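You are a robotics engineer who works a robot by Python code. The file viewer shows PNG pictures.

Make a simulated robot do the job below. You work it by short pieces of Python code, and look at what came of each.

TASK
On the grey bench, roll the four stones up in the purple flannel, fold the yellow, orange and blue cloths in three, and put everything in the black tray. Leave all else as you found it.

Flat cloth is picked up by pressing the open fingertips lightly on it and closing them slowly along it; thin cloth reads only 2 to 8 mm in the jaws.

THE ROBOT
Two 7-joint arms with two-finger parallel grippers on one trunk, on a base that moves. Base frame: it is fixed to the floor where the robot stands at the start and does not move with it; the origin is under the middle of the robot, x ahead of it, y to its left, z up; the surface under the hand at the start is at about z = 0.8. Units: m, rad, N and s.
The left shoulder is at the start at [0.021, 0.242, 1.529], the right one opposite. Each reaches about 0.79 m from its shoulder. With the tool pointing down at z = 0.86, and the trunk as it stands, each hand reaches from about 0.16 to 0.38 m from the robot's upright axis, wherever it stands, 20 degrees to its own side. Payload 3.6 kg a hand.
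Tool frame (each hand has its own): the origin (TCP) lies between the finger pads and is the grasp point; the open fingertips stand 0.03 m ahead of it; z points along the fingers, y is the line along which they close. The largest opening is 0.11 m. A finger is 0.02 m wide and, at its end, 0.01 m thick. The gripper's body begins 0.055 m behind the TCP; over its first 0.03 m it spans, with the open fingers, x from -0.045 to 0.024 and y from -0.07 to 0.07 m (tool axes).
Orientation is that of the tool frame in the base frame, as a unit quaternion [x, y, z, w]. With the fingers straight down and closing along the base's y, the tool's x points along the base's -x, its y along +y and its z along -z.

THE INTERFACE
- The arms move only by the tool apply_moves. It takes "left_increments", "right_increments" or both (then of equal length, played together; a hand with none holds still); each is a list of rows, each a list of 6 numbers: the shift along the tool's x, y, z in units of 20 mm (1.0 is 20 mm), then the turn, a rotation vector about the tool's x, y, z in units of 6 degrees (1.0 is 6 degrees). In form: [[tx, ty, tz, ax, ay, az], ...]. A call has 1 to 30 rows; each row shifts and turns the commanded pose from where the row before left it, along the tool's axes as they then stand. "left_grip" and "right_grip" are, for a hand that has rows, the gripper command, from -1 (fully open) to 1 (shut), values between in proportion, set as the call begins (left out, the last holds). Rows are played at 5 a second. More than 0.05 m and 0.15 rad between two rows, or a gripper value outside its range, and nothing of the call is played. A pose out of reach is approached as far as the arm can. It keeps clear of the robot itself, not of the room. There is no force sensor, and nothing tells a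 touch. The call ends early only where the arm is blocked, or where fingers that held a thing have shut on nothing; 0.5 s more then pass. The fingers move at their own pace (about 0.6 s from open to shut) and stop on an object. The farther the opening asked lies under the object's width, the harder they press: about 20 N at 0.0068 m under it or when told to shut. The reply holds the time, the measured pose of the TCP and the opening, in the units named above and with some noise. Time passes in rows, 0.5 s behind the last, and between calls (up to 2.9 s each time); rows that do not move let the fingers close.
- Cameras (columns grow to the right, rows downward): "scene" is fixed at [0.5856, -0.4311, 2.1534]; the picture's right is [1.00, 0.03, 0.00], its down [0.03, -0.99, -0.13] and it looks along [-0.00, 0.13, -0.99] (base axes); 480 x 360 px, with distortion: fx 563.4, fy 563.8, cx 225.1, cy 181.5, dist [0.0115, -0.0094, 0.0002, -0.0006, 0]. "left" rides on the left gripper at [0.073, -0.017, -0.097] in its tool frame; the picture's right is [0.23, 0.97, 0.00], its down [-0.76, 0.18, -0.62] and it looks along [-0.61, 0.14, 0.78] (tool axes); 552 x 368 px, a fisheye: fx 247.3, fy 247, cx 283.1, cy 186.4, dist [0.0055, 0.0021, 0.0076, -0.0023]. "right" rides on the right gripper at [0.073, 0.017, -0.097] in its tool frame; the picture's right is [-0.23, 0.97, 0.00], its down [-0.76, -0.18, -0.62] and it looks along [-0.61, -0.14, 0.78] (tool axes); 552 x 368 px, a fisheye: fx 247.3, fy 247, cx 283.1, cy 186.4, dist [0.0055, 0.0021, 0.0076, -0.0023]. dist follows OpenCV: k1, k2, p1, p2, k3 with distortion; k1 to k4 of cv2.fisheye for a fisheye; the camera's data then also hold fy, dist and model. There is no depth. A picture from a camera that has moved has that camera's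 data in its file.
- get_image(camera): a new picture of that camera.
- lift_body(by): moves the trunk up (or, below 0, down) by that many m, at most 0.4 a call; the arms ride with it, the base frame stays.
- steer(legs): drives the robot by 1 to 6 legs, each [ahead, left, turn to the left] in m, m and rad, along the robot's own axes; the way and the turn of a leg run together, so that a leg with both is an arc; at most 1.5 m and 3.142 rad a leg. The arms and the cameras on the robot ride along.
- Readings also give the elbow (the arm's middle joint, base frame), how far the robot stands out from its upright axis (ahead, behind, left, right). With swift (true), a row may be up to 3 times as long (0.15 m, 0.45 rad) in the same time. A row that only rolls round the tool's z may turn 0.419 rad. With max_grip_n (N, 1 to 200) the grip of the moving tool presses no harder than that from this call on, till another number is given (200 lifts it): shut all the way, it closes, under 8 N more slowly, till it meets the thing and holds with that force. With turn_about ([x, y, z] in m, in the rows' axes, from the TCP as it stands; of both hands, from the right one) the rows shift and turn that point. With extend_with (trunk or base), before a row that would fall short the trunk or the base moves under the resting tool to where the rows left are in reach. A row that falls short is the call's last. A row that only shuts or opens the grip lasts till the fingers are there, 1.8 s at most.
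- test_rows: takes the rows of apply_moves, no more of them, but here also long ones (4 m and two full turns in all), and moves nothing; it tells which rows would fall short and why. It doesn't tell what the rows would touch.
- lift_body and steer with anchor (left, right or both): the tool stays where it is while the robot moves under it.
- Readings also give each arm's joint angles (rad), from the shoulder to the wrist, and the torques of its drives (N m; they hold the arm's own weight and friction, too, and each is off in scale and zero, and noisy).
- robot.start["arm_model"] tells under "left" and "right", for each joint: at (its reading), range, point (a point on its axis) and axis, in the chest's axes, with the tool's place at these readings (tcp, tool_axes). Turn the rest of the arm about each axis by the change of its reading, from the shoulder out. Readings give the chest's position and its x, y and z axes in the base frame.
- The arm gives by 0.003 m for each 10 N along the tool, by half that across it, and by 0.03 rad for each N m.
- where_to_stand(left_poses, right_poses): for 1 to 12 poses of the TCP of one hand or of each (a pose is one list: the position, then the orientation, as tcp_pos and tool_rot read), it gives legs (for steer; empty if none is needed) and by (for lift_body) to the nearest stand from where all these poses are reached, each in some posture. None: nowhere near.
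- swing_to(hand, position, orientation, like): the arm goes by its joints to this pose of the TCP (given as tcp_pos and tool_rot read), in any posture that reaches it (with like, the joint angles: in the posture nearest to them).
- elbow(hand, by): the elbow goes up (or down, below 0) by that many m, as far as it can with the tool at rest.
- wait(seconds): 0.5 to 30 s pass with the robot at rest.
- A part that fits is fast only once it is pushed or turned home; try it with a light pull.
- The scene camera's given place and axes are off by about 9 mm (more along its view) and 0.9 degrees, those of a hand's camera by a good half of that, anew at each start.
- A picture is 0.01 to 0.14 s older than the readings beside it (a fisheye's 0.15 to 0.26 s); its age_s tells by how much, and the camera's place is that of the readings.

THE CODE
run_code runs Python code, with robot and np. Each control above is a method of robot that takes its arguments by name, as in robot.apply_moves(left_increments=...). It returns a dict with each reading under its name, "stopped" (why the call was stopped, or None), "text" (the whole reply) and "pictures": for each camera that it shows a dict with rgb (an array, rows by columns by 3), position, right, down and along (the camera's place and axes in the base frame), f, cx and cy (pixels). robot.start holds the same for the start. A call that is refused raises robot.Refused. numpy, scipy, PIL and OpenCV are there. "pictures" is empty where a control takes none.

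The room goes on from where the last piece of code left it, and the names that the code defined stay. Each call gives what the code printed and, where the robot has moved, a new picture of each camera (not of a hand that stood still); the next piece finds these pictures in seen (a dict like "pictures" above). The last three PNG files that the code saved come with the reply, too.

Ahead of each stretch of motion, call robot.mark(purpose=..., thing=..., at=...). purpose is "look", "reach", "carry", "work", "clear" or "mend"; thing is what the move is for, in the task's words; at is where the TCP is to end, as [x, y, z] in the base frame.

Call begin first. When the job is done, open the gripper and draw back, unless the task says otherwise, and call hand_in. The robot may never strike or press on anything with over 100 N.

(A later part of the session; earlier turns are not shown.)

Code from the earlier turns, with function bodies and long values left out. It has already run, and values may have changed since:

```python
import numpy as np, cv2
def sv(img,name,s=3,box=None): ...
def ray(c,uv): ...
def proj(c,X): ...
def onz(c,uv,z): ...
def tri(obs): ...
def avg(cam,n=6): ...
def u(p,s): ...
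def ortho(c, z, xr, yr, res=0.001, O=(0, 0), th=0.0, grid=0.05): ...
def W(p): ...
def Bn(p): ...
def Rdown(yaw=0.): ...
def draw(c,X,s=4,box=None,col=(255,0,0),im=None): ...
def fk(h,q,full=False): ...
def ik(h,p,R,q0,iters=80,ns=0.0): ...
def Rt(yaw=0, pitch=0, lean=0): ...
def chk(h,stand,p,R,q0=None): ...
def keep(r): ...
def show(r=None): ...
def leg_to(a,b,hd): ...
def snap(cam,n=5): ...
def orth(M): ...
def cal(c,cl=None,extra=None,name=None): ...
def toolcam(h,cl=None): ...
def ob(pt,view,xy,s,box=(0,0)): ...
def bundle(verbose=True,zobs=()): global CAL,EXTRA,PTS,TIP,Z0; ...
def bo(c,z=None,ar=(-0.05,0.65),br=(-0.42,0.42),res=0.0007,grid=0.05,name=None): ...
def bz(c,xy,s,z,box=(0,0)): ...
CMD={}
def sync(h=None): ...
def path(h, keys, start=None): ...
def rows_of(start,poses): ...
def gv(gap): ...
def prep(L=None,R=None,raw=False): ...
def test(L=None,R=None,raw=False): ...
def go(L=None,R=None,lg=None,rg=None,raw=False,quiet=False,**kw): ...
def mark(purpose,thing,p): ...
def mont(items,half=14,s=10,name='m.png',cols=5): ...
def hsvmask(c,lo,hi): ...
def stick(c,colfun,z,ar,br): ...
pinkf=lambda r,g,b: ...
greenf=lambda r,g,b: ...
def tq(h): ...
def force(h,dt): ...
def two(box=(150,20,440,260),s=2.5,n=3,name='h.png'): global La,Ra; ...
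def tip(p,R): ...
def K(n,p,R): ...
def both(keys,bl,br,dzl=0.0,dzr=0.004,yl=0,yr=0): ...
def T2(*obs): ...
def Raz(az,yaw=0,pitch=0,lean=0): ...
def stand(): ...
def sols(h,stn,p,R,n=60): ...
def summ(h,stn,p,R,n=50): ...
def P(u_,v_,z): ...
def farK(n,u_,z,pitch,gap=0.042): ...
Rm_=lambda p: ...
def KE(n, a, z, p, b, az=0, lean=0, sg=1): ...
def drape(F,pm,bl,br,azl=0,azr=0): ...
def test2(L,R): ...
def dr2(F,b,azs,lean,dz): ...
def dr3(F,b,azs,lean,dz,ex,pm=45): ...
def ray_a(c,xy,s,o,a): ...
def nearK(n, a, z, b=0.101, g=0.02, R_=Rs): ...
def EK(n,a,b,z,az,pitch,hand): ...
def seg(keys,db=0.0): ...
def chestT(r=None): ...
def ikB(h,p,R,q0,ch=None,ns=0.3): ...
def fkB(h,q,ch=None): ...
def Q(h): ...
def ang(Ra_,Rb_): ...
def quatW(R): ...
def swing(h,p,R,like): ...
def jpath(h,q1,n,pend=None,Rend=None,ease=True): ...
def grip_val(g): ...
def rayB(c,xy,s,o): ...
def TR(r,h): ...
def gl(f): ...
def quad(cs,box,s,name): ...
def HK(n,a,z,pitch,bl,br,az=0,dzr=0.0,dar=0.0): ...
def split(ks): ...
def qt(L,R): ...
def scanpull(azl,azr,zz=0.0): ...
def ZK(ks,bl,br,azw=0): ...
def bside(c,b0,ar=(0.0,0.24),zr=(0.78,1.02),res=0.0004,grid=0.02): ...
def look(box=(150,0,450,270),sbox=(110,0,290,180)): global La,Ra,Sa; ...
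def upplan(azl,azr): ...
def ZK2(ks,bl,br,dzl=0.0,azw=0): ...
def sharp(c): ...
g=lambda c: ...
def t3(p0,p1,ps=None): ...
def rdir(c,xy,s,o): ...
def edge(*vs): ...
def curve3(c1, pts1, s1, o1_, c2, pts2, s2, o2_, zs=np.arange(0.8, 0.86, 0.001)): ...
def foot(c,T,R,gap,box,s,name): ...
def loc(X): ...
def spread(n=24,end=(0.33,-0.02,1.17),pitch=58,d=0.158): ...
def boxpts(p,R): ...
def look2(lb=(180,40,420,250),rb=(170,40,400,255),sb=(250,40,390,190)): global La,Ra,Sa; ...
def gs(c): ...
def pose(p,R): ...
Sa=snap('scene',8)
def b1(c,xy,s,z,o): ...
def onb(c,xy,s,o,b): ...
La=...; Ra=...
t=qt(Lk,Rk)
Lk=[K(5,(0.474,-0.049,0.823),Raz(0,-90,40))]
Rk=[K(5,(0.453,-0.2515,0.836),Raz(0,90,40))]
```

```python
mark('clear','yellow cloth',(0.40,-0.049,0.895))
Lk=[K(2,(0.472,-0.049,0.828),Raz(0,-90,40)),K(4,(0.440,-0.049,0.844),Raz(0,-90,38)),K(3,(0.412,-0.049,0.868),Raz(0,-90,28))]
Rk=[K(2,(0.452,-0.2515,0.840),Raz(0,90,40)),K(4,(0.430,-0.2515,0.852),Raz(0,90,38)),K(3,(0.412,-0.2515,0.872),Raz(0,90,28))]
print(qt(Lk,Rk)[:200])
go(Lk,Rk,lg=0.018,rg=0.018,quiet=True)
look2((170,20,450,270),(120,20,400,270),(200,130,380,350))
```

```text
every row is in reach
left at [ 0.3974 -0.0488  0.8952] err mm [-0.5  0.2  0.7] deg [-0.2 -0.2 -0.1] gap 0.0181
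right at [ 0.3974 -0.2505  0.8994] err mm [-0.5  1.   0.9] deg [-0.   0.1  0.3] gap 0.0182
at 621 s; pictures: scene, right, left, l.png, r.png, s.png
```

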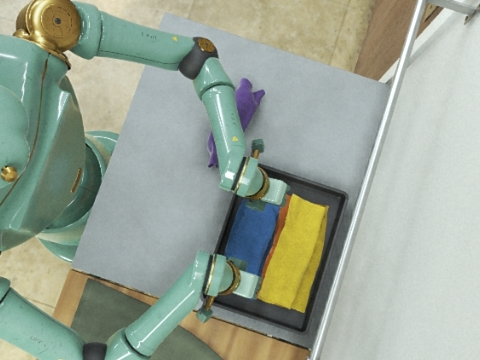

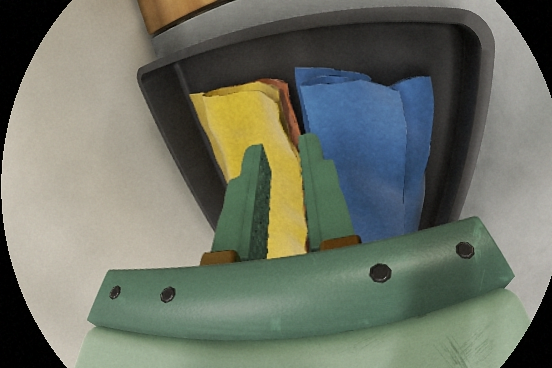

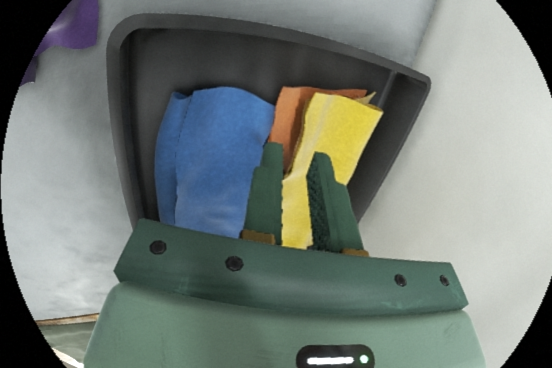

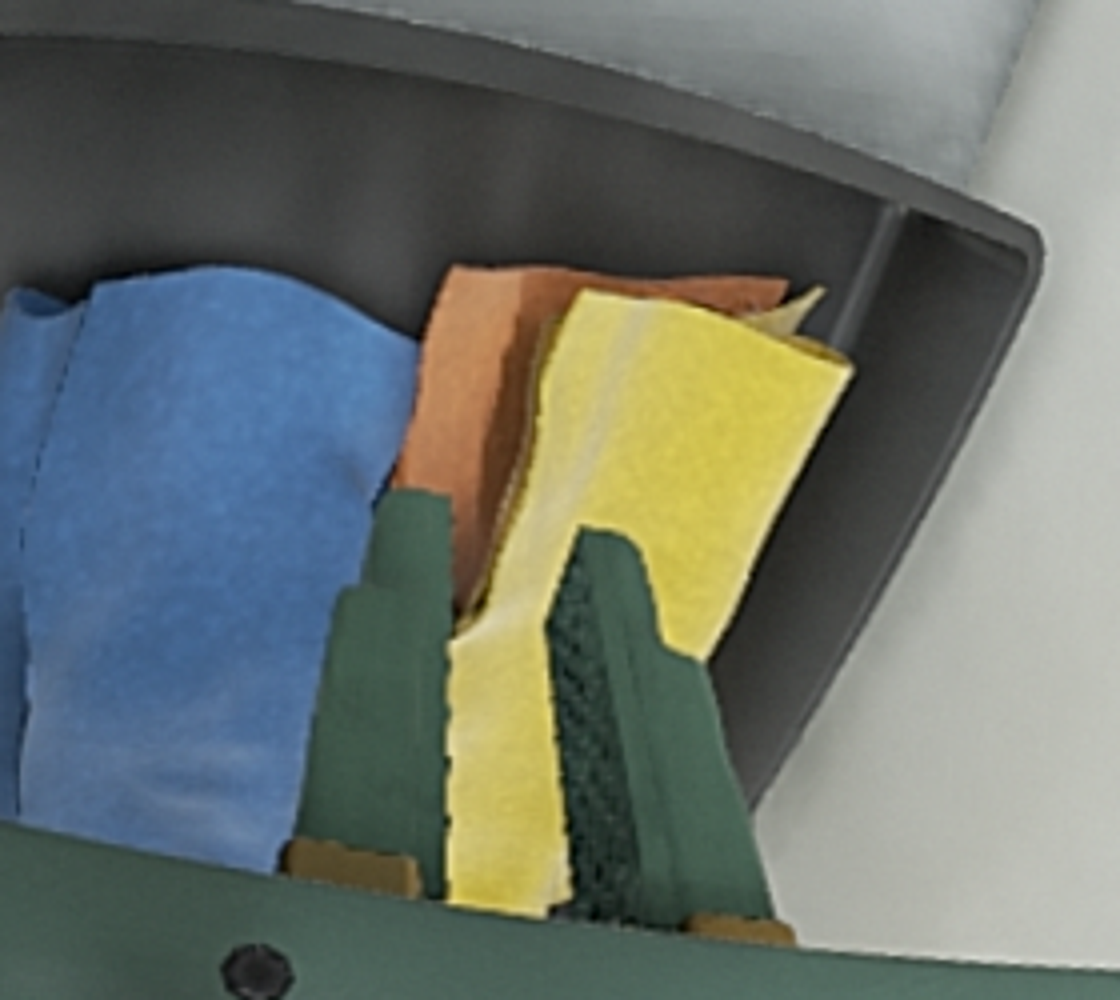

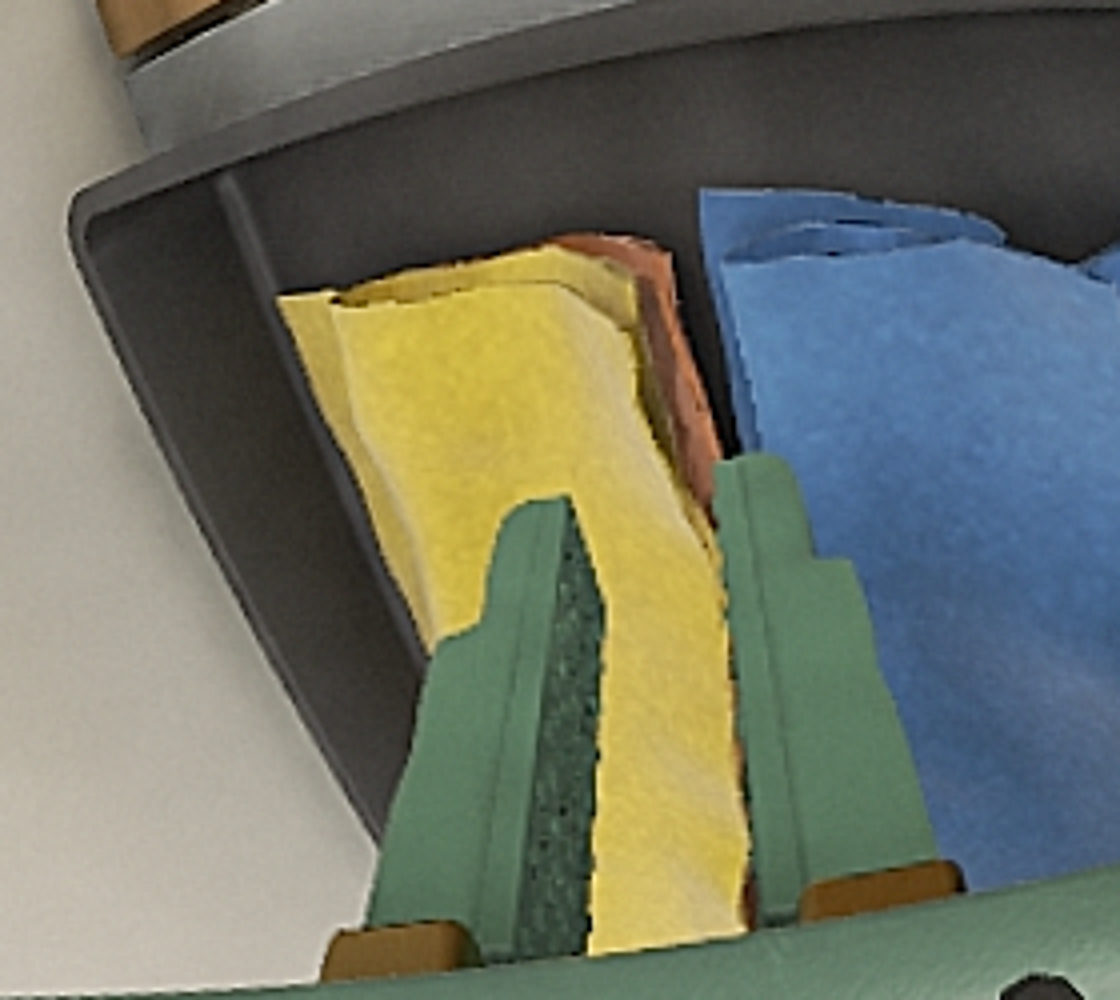

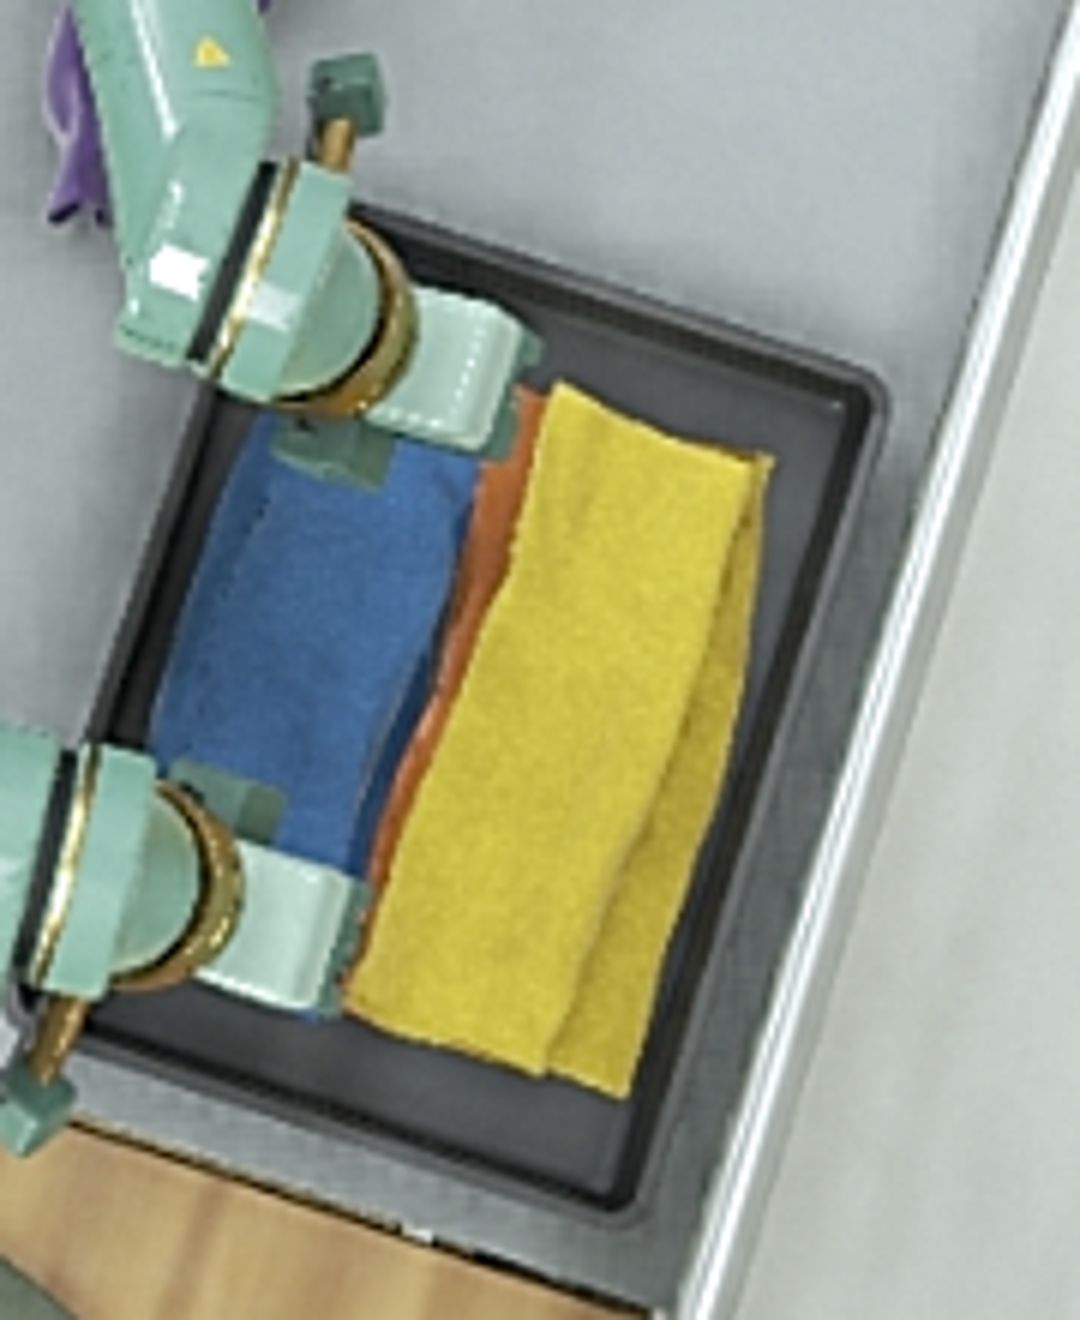

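```python
oS=(200,130)
print('R top hem',T2((Ra,(633,328),4,(120,20)),(Sa,(352,1003),6,oS)))
print('R fold2',T2((Ra,(333,303),4,(120,20)),(Sa,(543,1076),6,oS)))
print('R bottom hem',T2((Ra,(277,298),4,(120,20)),(Sa,(628,1097),6,oS)))
print('L top hem',T2((La,(583,290),4,(170,20)),(Sa,(558,382),6,oS)))
print('L fold2',T2((La,(853,368),4,(170,20)),(Sa,(752,463),6,oS)))
print('L bottom hem',T2((La,(823,288),4,(170,20)),(Sa,(772,457),6,oS)))
m3=bo(gs(Sa),0.822,(0.30,0.58),(-0.33,0.03),0.0004,0.02,name='m3.png')
sv(g(Ra),'r.png',9,(180,65,320,160)); sv(g(La),'l.png',9,(260,70,400,190))
```

```text
R top hem (array([ 0.4367, -0.2672,  0.8313]), [0.0031, 0.0031])
R fold2 (array([ 0.518 , -0.2739,  0.8227]), [0.0003, 0.0003])
R bottom hem (array([ 0.5544, -0.2731,  0.8093]), [0.0015, 0.0015])
L top hem (array([ 0.4425, -0.0168,  0.8303]), [0.0018, 0.0018])
L fold2 (array([ 0.5242, -0.0246,  0.8349]), [0.002, 0.002])
L bottom hem (array([ 0.536 , -0.0148,  0.8075]), [0.001, 0.001])
at 621 s; pictures: m3.png, r.png, l.png
```

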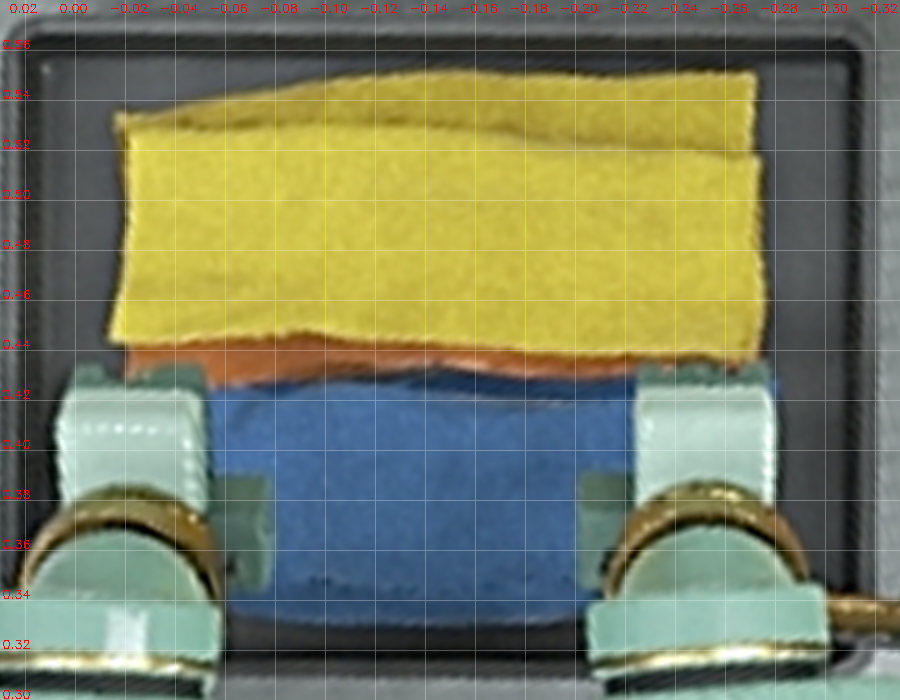

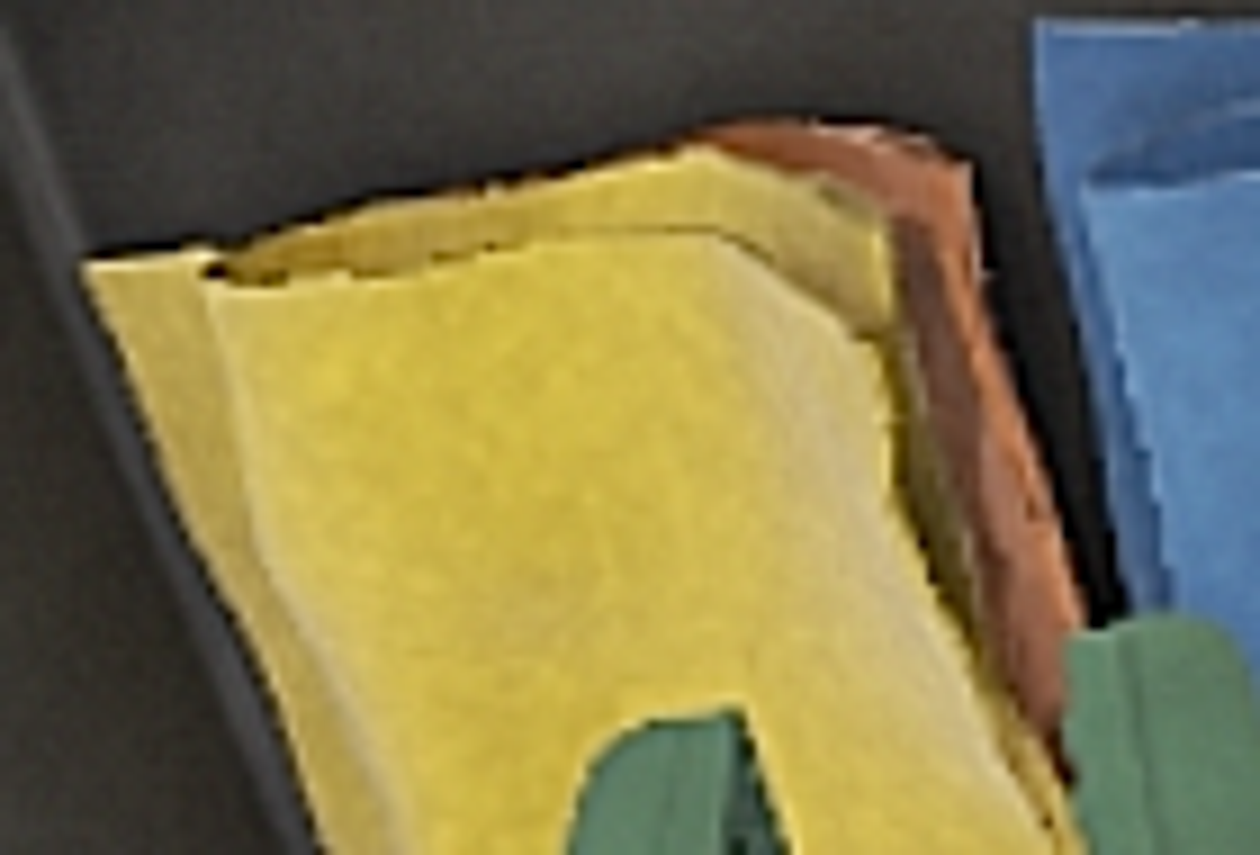

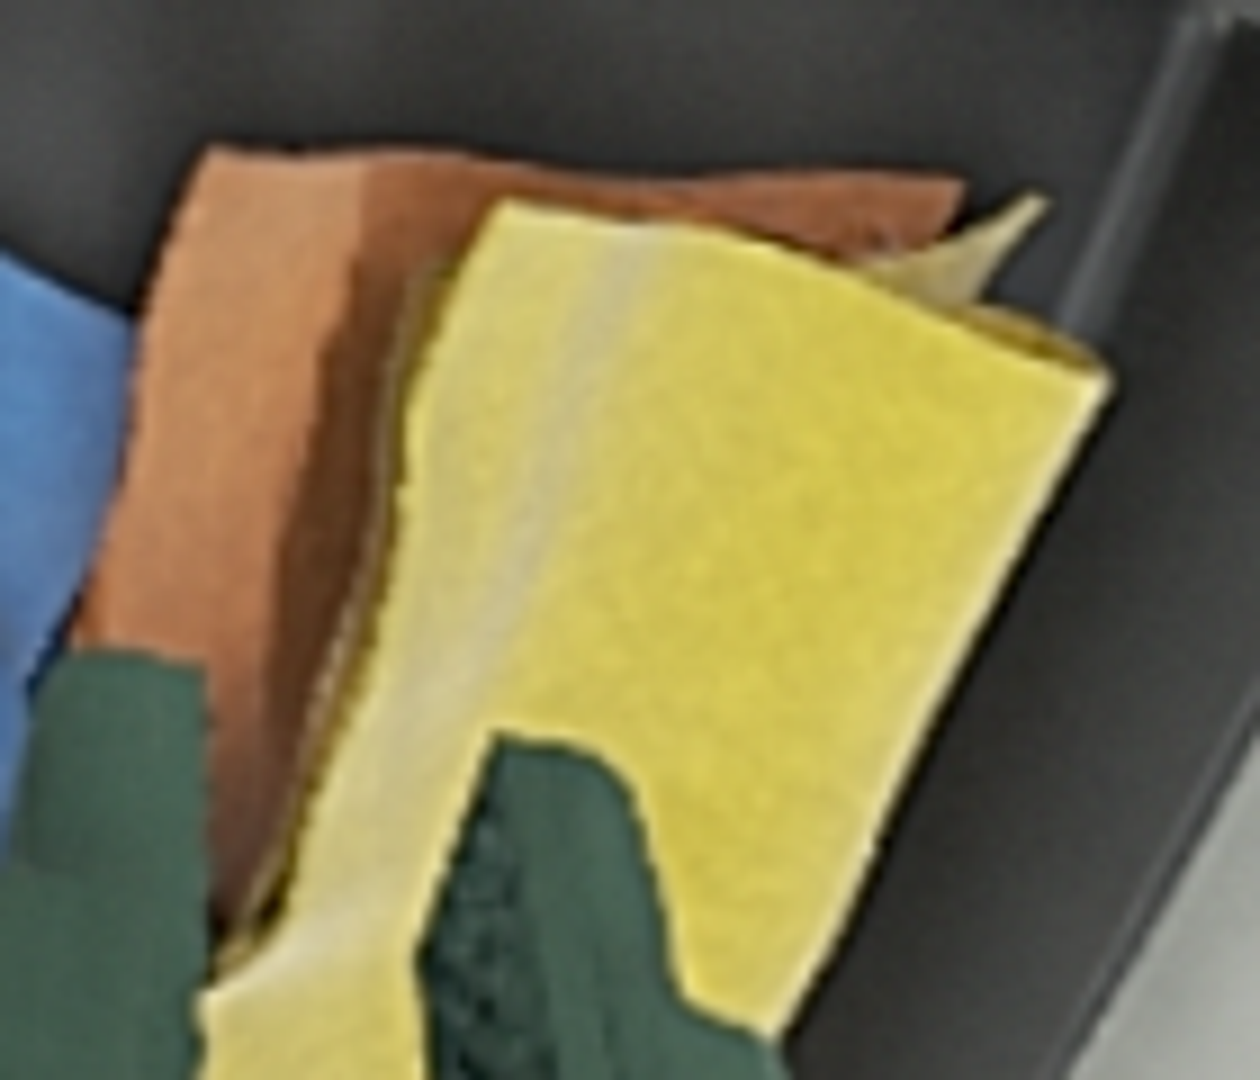

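```python
def KT(n,p,R): return (n,np.array(p,float),R)
Lk=[K(4,(0.375,-0.02,0.895),Raz(0,-90,16)),K(9,(0.262,0.192,0.885),Raz(-3,-90,0)),KT(3,(0.256,0.200,0.875),Raz(-3,-90,0)),KT(3,(0.256,0.200,0.8305),Raz(-3,-90,0))]
Rk=[K(4,(0.375,-0.222,0.899),Raz(0,90,16)),K(9,(0.250,-0.008,0.889),Raz(-3,90,0)),KT(3,(0.245,0.001,0.879),Raz(-3,90,0)),KT(3,(0.245,0.001,0.835),Raz(-3,90,0))]
print(qt(Lk,Rk)[:900])
for h,k in (('left',Lk),('right',Rk)):
    q=Q(h)
    for p_,R_ in path(h,k): q,e,er,el=ikB(h,p_,R_,q)
    print(h,np.round(q,2),round(e,4),el.round(3))
show()
```

```text
every row is in reach
left [ 1.36  1.15 -1.43  1.87  1.85 -1.67 -0.39] 0.0 [0.026 0.367 1.077]
right [ 1.45 -0.28 -1.55  1.1   1.84 -1.86  0.45] 0.0001 [ 0.163 -0.276  1.046]
left B [ 0.3974 -0.0488  0.8952] z [ 0.473 -0.004 -0.881] y [0.881 0.    0.473] gap 0.0181 q [1.18, 0.34, -0.98, 1.64, 1.26, -2.01, 0.04] elb [0.14 0.18 0.98]
right B [ 0.3974 -0.2505  0.8994] z [ 0.467  0.002 -0.884] y [-0.884 -0.005 -0.467] gap 0.0182 q [1.3, 0.41, -1.15, 1.65, 1.34, -1.9, 0.08] elb [ 0.15 -0.49  1.01]
t 620.7 base [-0.209 -0.148] -0.2 chest z 1.1386 out [0.63, 0.32, 0.39, 0.42] stopped None
at 621 s; pictures: scene
```

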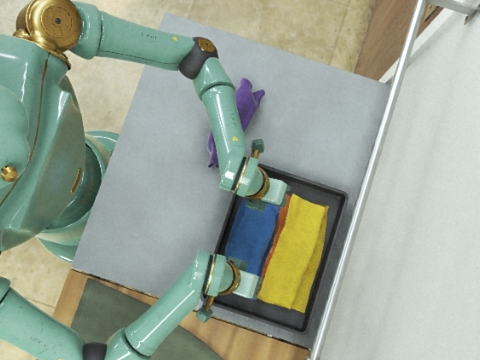

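```python
mark('reach','purple flannel roll',(0.258,0.200,0.89))
Lk=[K(4,(0.375,-0.02,0.895),Raz(0,-90,16)),K(9,(0.264,0.190,0.887),Raz(-3,-90,0)),K(3,(0.258,0.200,0.862),Raz(-3,-90,0))]
Rk=[K(4,(0.375,-0.222,0.899),Raz(0,90,16)),K(9,(0.252,-0.010,0.891),Raz(-3,90,0)),K(3,(0.246,0.001,0.866),Raz(-3,90,0))]
t=qt(Lk,Rk); print(t[:300])
if 'every row' in t:
    go(Lk,Rk,lg=0.07,rg=0.06)
    La=snap('left',6); Ra=snap('right',6); Sa=snap('scene',6)
    foot(La,np.array([0.258,0.200,0.803]),Raz(-3,-90,0),0.07,(170,40,420,270),4,'l.png')
    foot(Ra,np.array([0.246,0.001,0.803]),Raz(-3,90,0),0.06,(150,40,400,270),4,'r.png')
    sv(g(Sa),'s.png',6,(160,40,310,210))
```

```text
every row is in reach
left at [0.2567 0.2001 0.892 ] err mm [-1.3  0.1 -0. ] deg [-0.  -0.   0.3] gap 0.0699
right at [0.2459 0.0016 0.8961] err mm [-0.1  0.6  0.1] deg [-0.2  0.1  0.2] gap 0.0603
left B [0.2567 0.2001 0.892 ] z [ 0.  0. -1.] y [ 0.999 -0.048  0.   ] gap 0.0699 q [1.0, 1.07, -0.78, 1.92, 2.06, -2.21, -0.16] elb [0.02 0.36 1.03]
right B [0.2459 0.0016 0.8961] z [-0.002 -0.003 -1.   ] y [-0.999  0.049  0.002] gap 0.0603 q [1.48, -0.28, -1.37, 1.15, 1.92, -2.12, 0.58] elb [ 0.16 -0.27  1.06]
t 624.3 base [-0.209 -0.148] -0.2 chest z 1.1395 out [0.52, 0.32, 0.58, 0.31] stopped None
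at 624 s; pictures: scene, right, left, l.png, r.png, s.png
```

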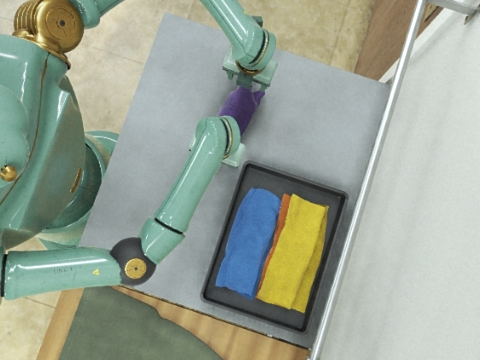

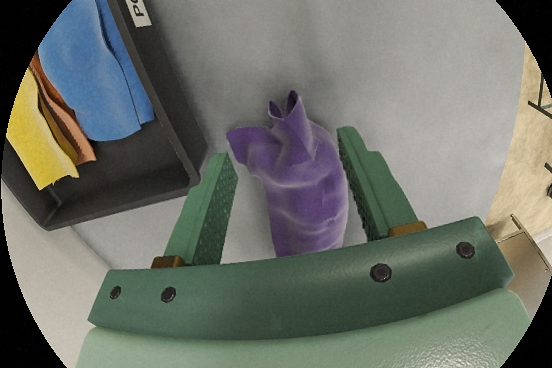

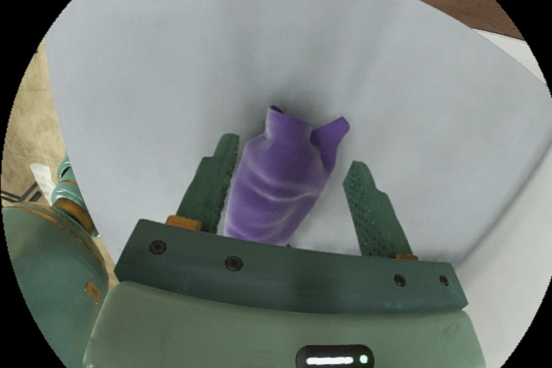

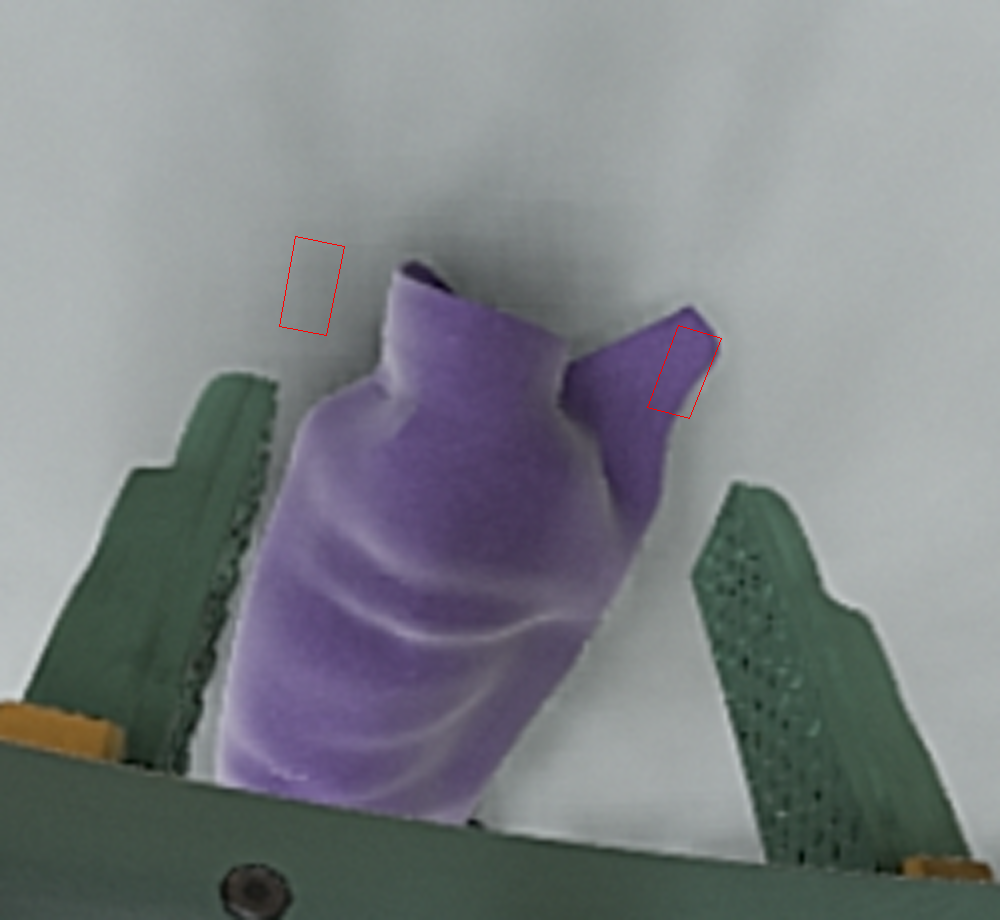

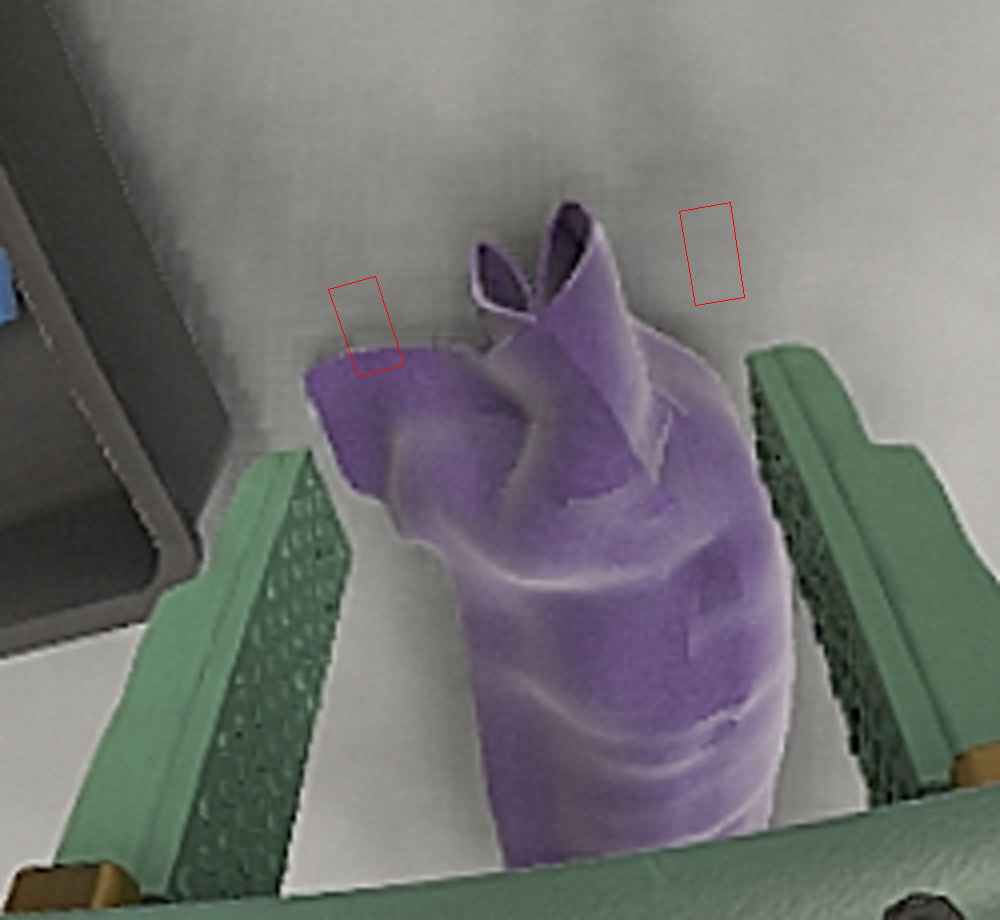

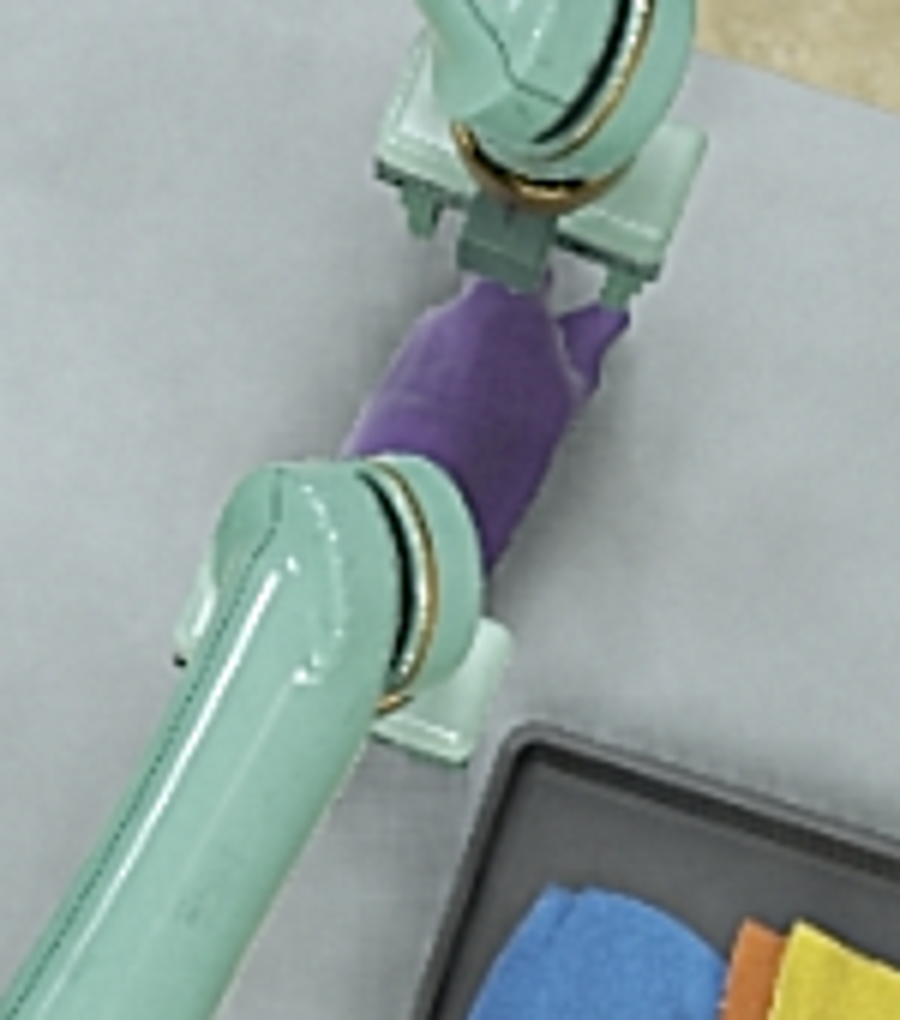

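```python
oE=(120,20)
print('R flap corner',T2((Ra,(308,372),4,(150,40)),(Sa,(698,880),6,oE)))
print('R flap 2',T2((Ra,(352,490),4,(150,40)),(Sa,(718,822),6,oE)))
print('R tube tip',T2((Ra,(572,205),4,(150,40)),(Sa,(535,882),6,oE)))
print('L flap corner',T2((La,(690,307),4,(170,40)),(Sa,(858,418),6,oE)))
print('L flap corner2',T2((La,(718,350),4,(170,40)),(Sa,(870,438),6,oE)))
print('L tube top',T2((La,(565,338),4,(170,40)),(Sa,(790,385),6,oE)))
m1=bo(gs(La),0.815,(0.19,0.33),(0.10,0.25),0.0002,0.01,name='m1.png')
m2=bo(gs(Ra),0.815,(0.19,0.33),(-0.04,0.11),0.0002,0.01,name='m2.png')
m3=bo(gs(Ra),0.85,(0.24,0.36),(-0.06,0.06),0.0002,0.01,name='m3.png')
```

```text
R flap corner (array([0.2964, 0.0076, 0.8004]), [0.0019, 0.0019])
R flap 2 (array([0.2963, 0.0331, 0.8065]), [0.0005, 0.0005])
R tube tip (array([ 0.234 , -0.0134,  0.8048]), [0.001, 0.001])
L flap corner (array([0.2973, 0.213 , 0.8013]), [0.0021, 0.0021])
L flap corner2 (array([0.3049, 0.2057, 0.8039]), [0.0017, 0.0017])
L tube top (array([0.2678, 0.2101, 0.8261]), [0.0011, 0.0011])
at 624 s; pictures: m1.png, m2.png, m3.png
```

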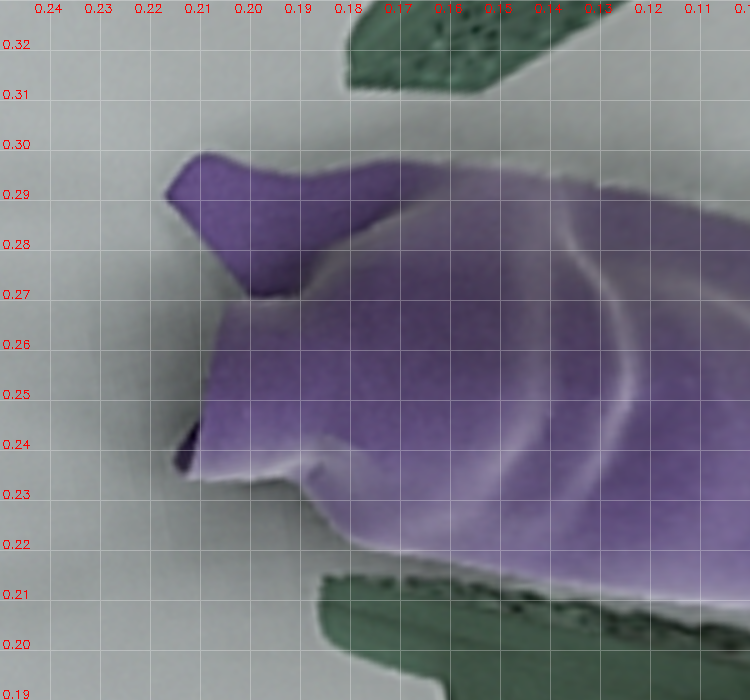

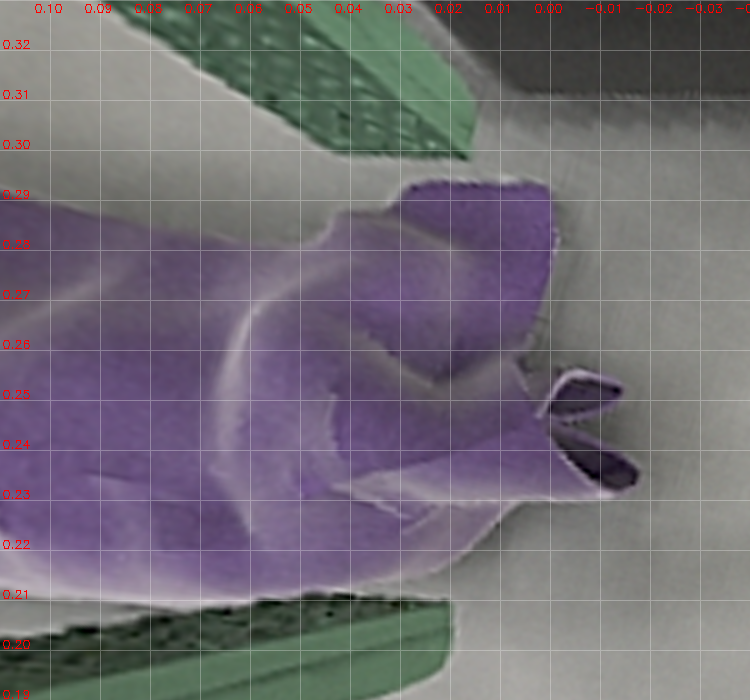

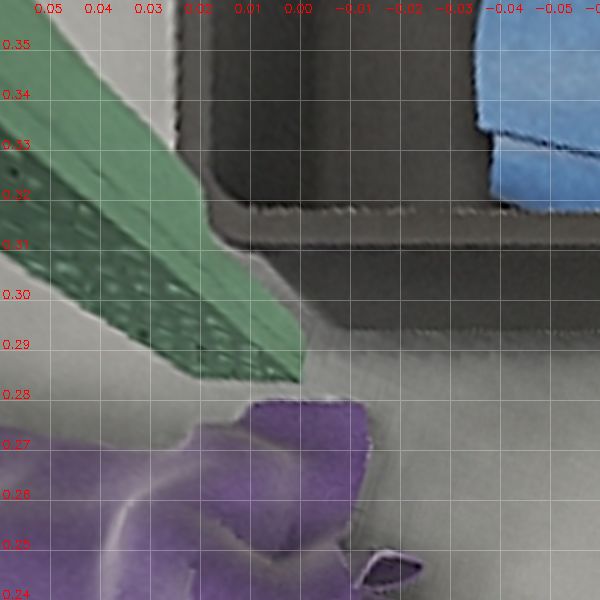

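```python
mark('reach','purple flannel roll',(0.258,0.199,0.83))
Lk=[KT(6,(0.2585,0.199,0.8295),Raz(-3,-90,0))]
Rk=[KT(6,(0.2495,0.006,0.8332),Raz(-3,90,0))]
print(qt(Lk,Rk)[:200])
go(Lk,Rk,lg=0.076,rg=0.068,quiet=True)
look2((170,40,420,270),(150,40,400,270),(160,40,310,210))
```

```text
every row is in reach
left at [0.2577 0.1998 0.8323] err mm [-0.8  0.8  2.8] deg [-0.  -0.4  0.1] gap 0.0757
right at [0.2489 0.0065 0.8347] err mm [-0.6  0.5  1.5] deg [-0.2 -0.   0.2] gap 0.0683
at 626 s; pictures: scene, right, left, l.png, r.png, s.png
```

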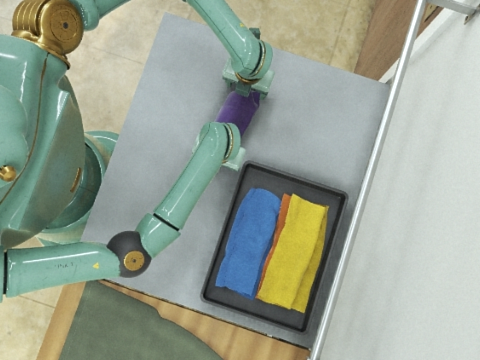

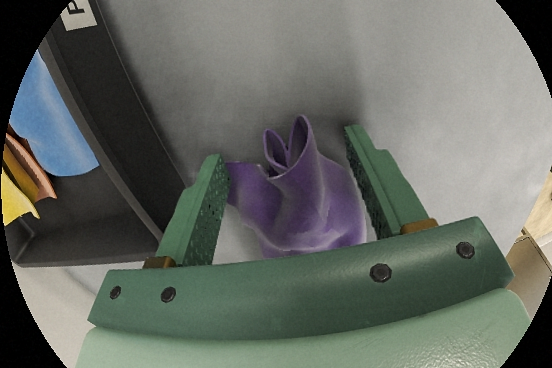

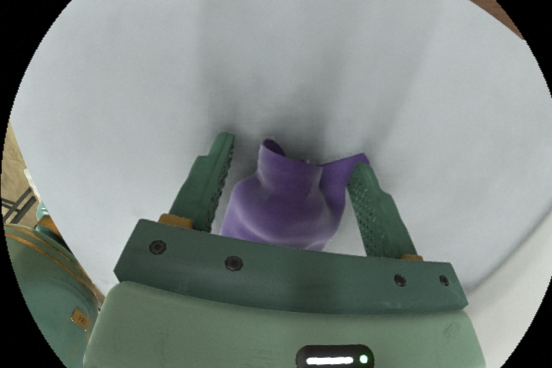

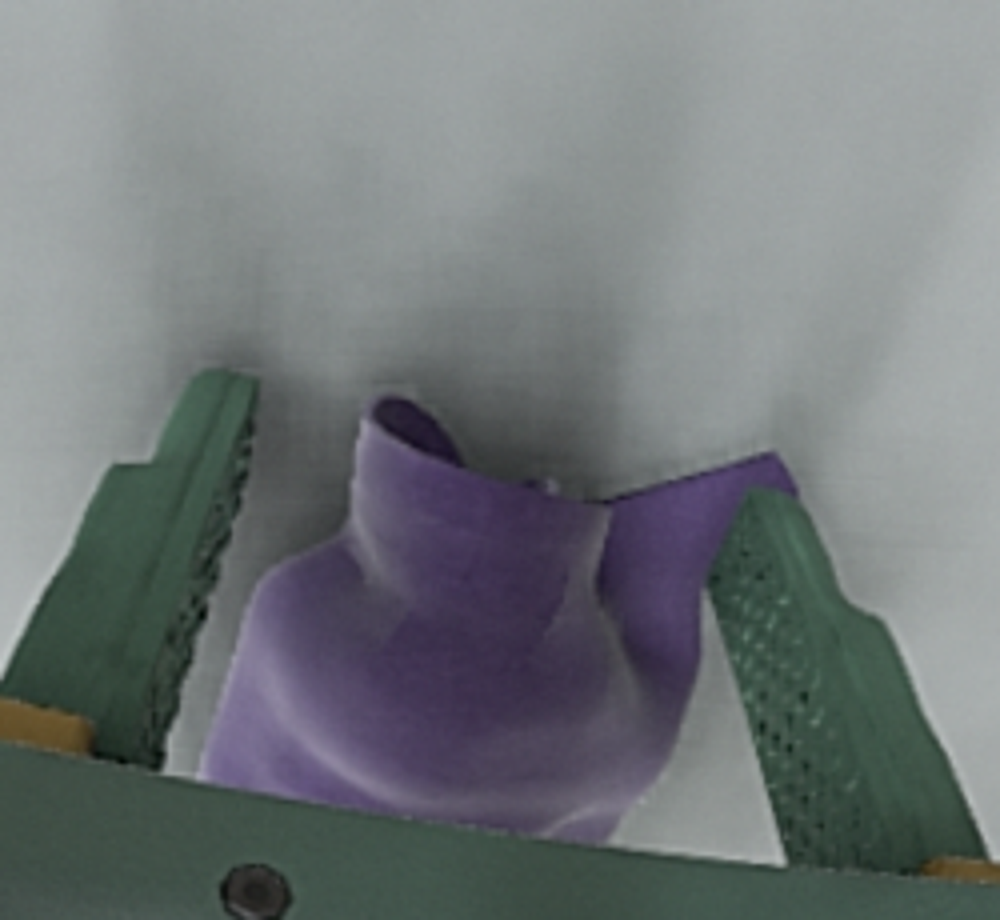

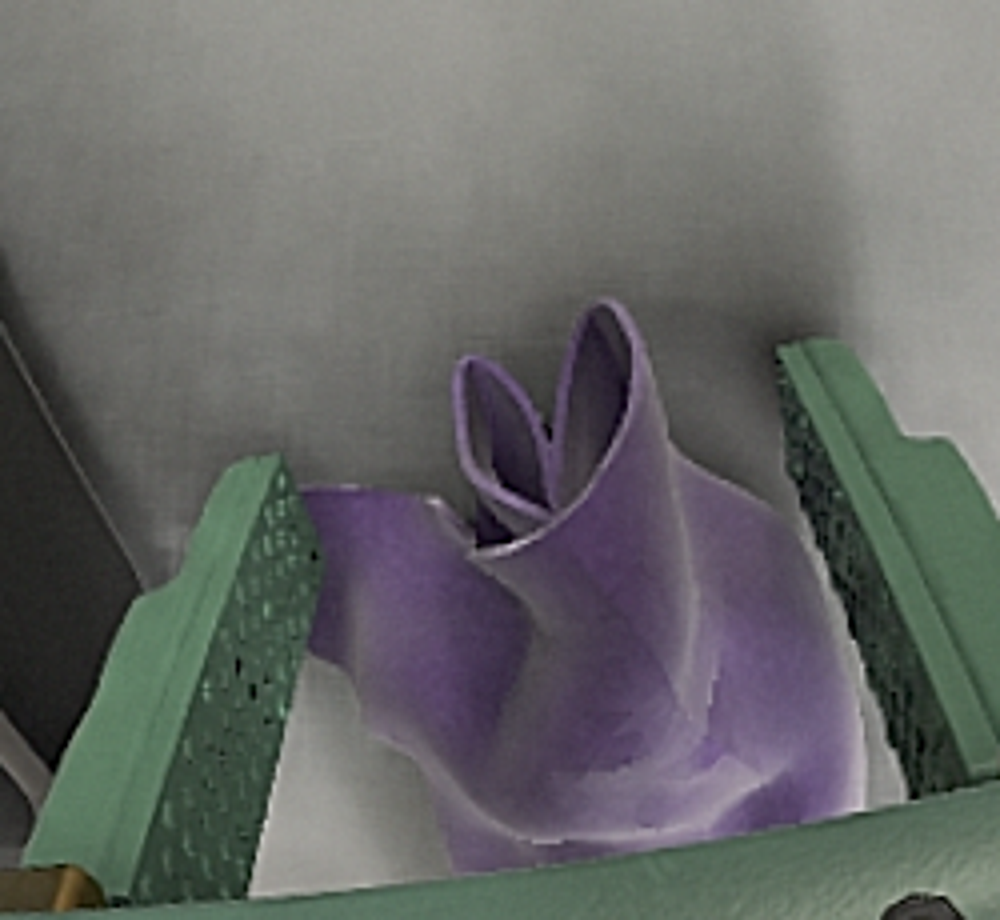

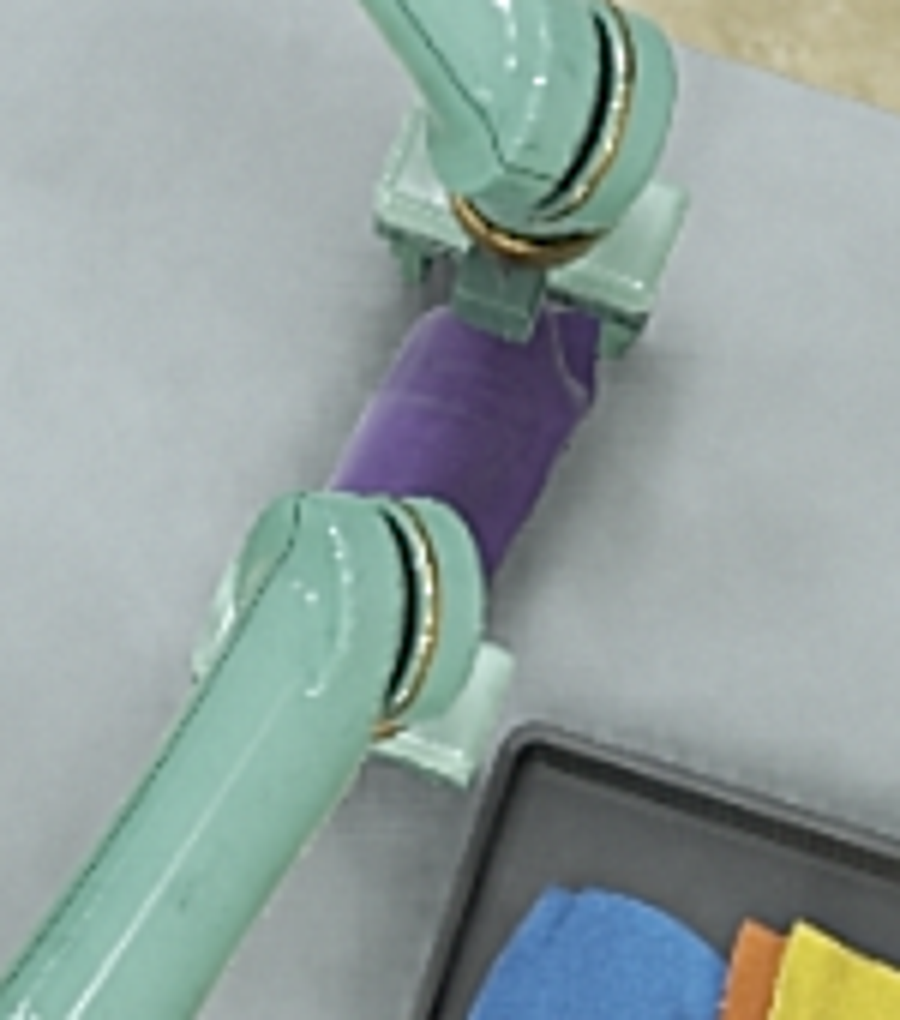

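```python
mark('reach','purple flannel roll',(0.253,0.199,0.831))
Lk=[KT(2,(0.258,0.199,0.8314),Raz(-3,-90,0)),KT(9,(0.254,0.199,0.8314),Raz(-3,-90,0)),(2,None,None)]
Rk=[KT(2,(0.249,0.006,0.8338),Raz(-3,90,0)),KT(9,(0.244,0.0045,0.8338),Raz(-3,90,0)),(2,None,None)]
go(Lk,Rk,lg=0,rg=0,max_grip_n=7.9,quiet=True)
look2((170,40,420,270),(150,40,400,270),(160,40,310,210))
```

```text
left at [0.2532 0.2001 0.8328] err mm [-0.8  1.1  1.4] deg [ 0.  -0.3  0.2] gap 0.0129
right at [0.2434 0.0048 0.8346] err mm [-0.6  0.3  0.8] deg [ 0.  -0.2  0.2] gap 0.0112
at 630 s; pictures: scene, right, left, l.png, r.png, s.png
```

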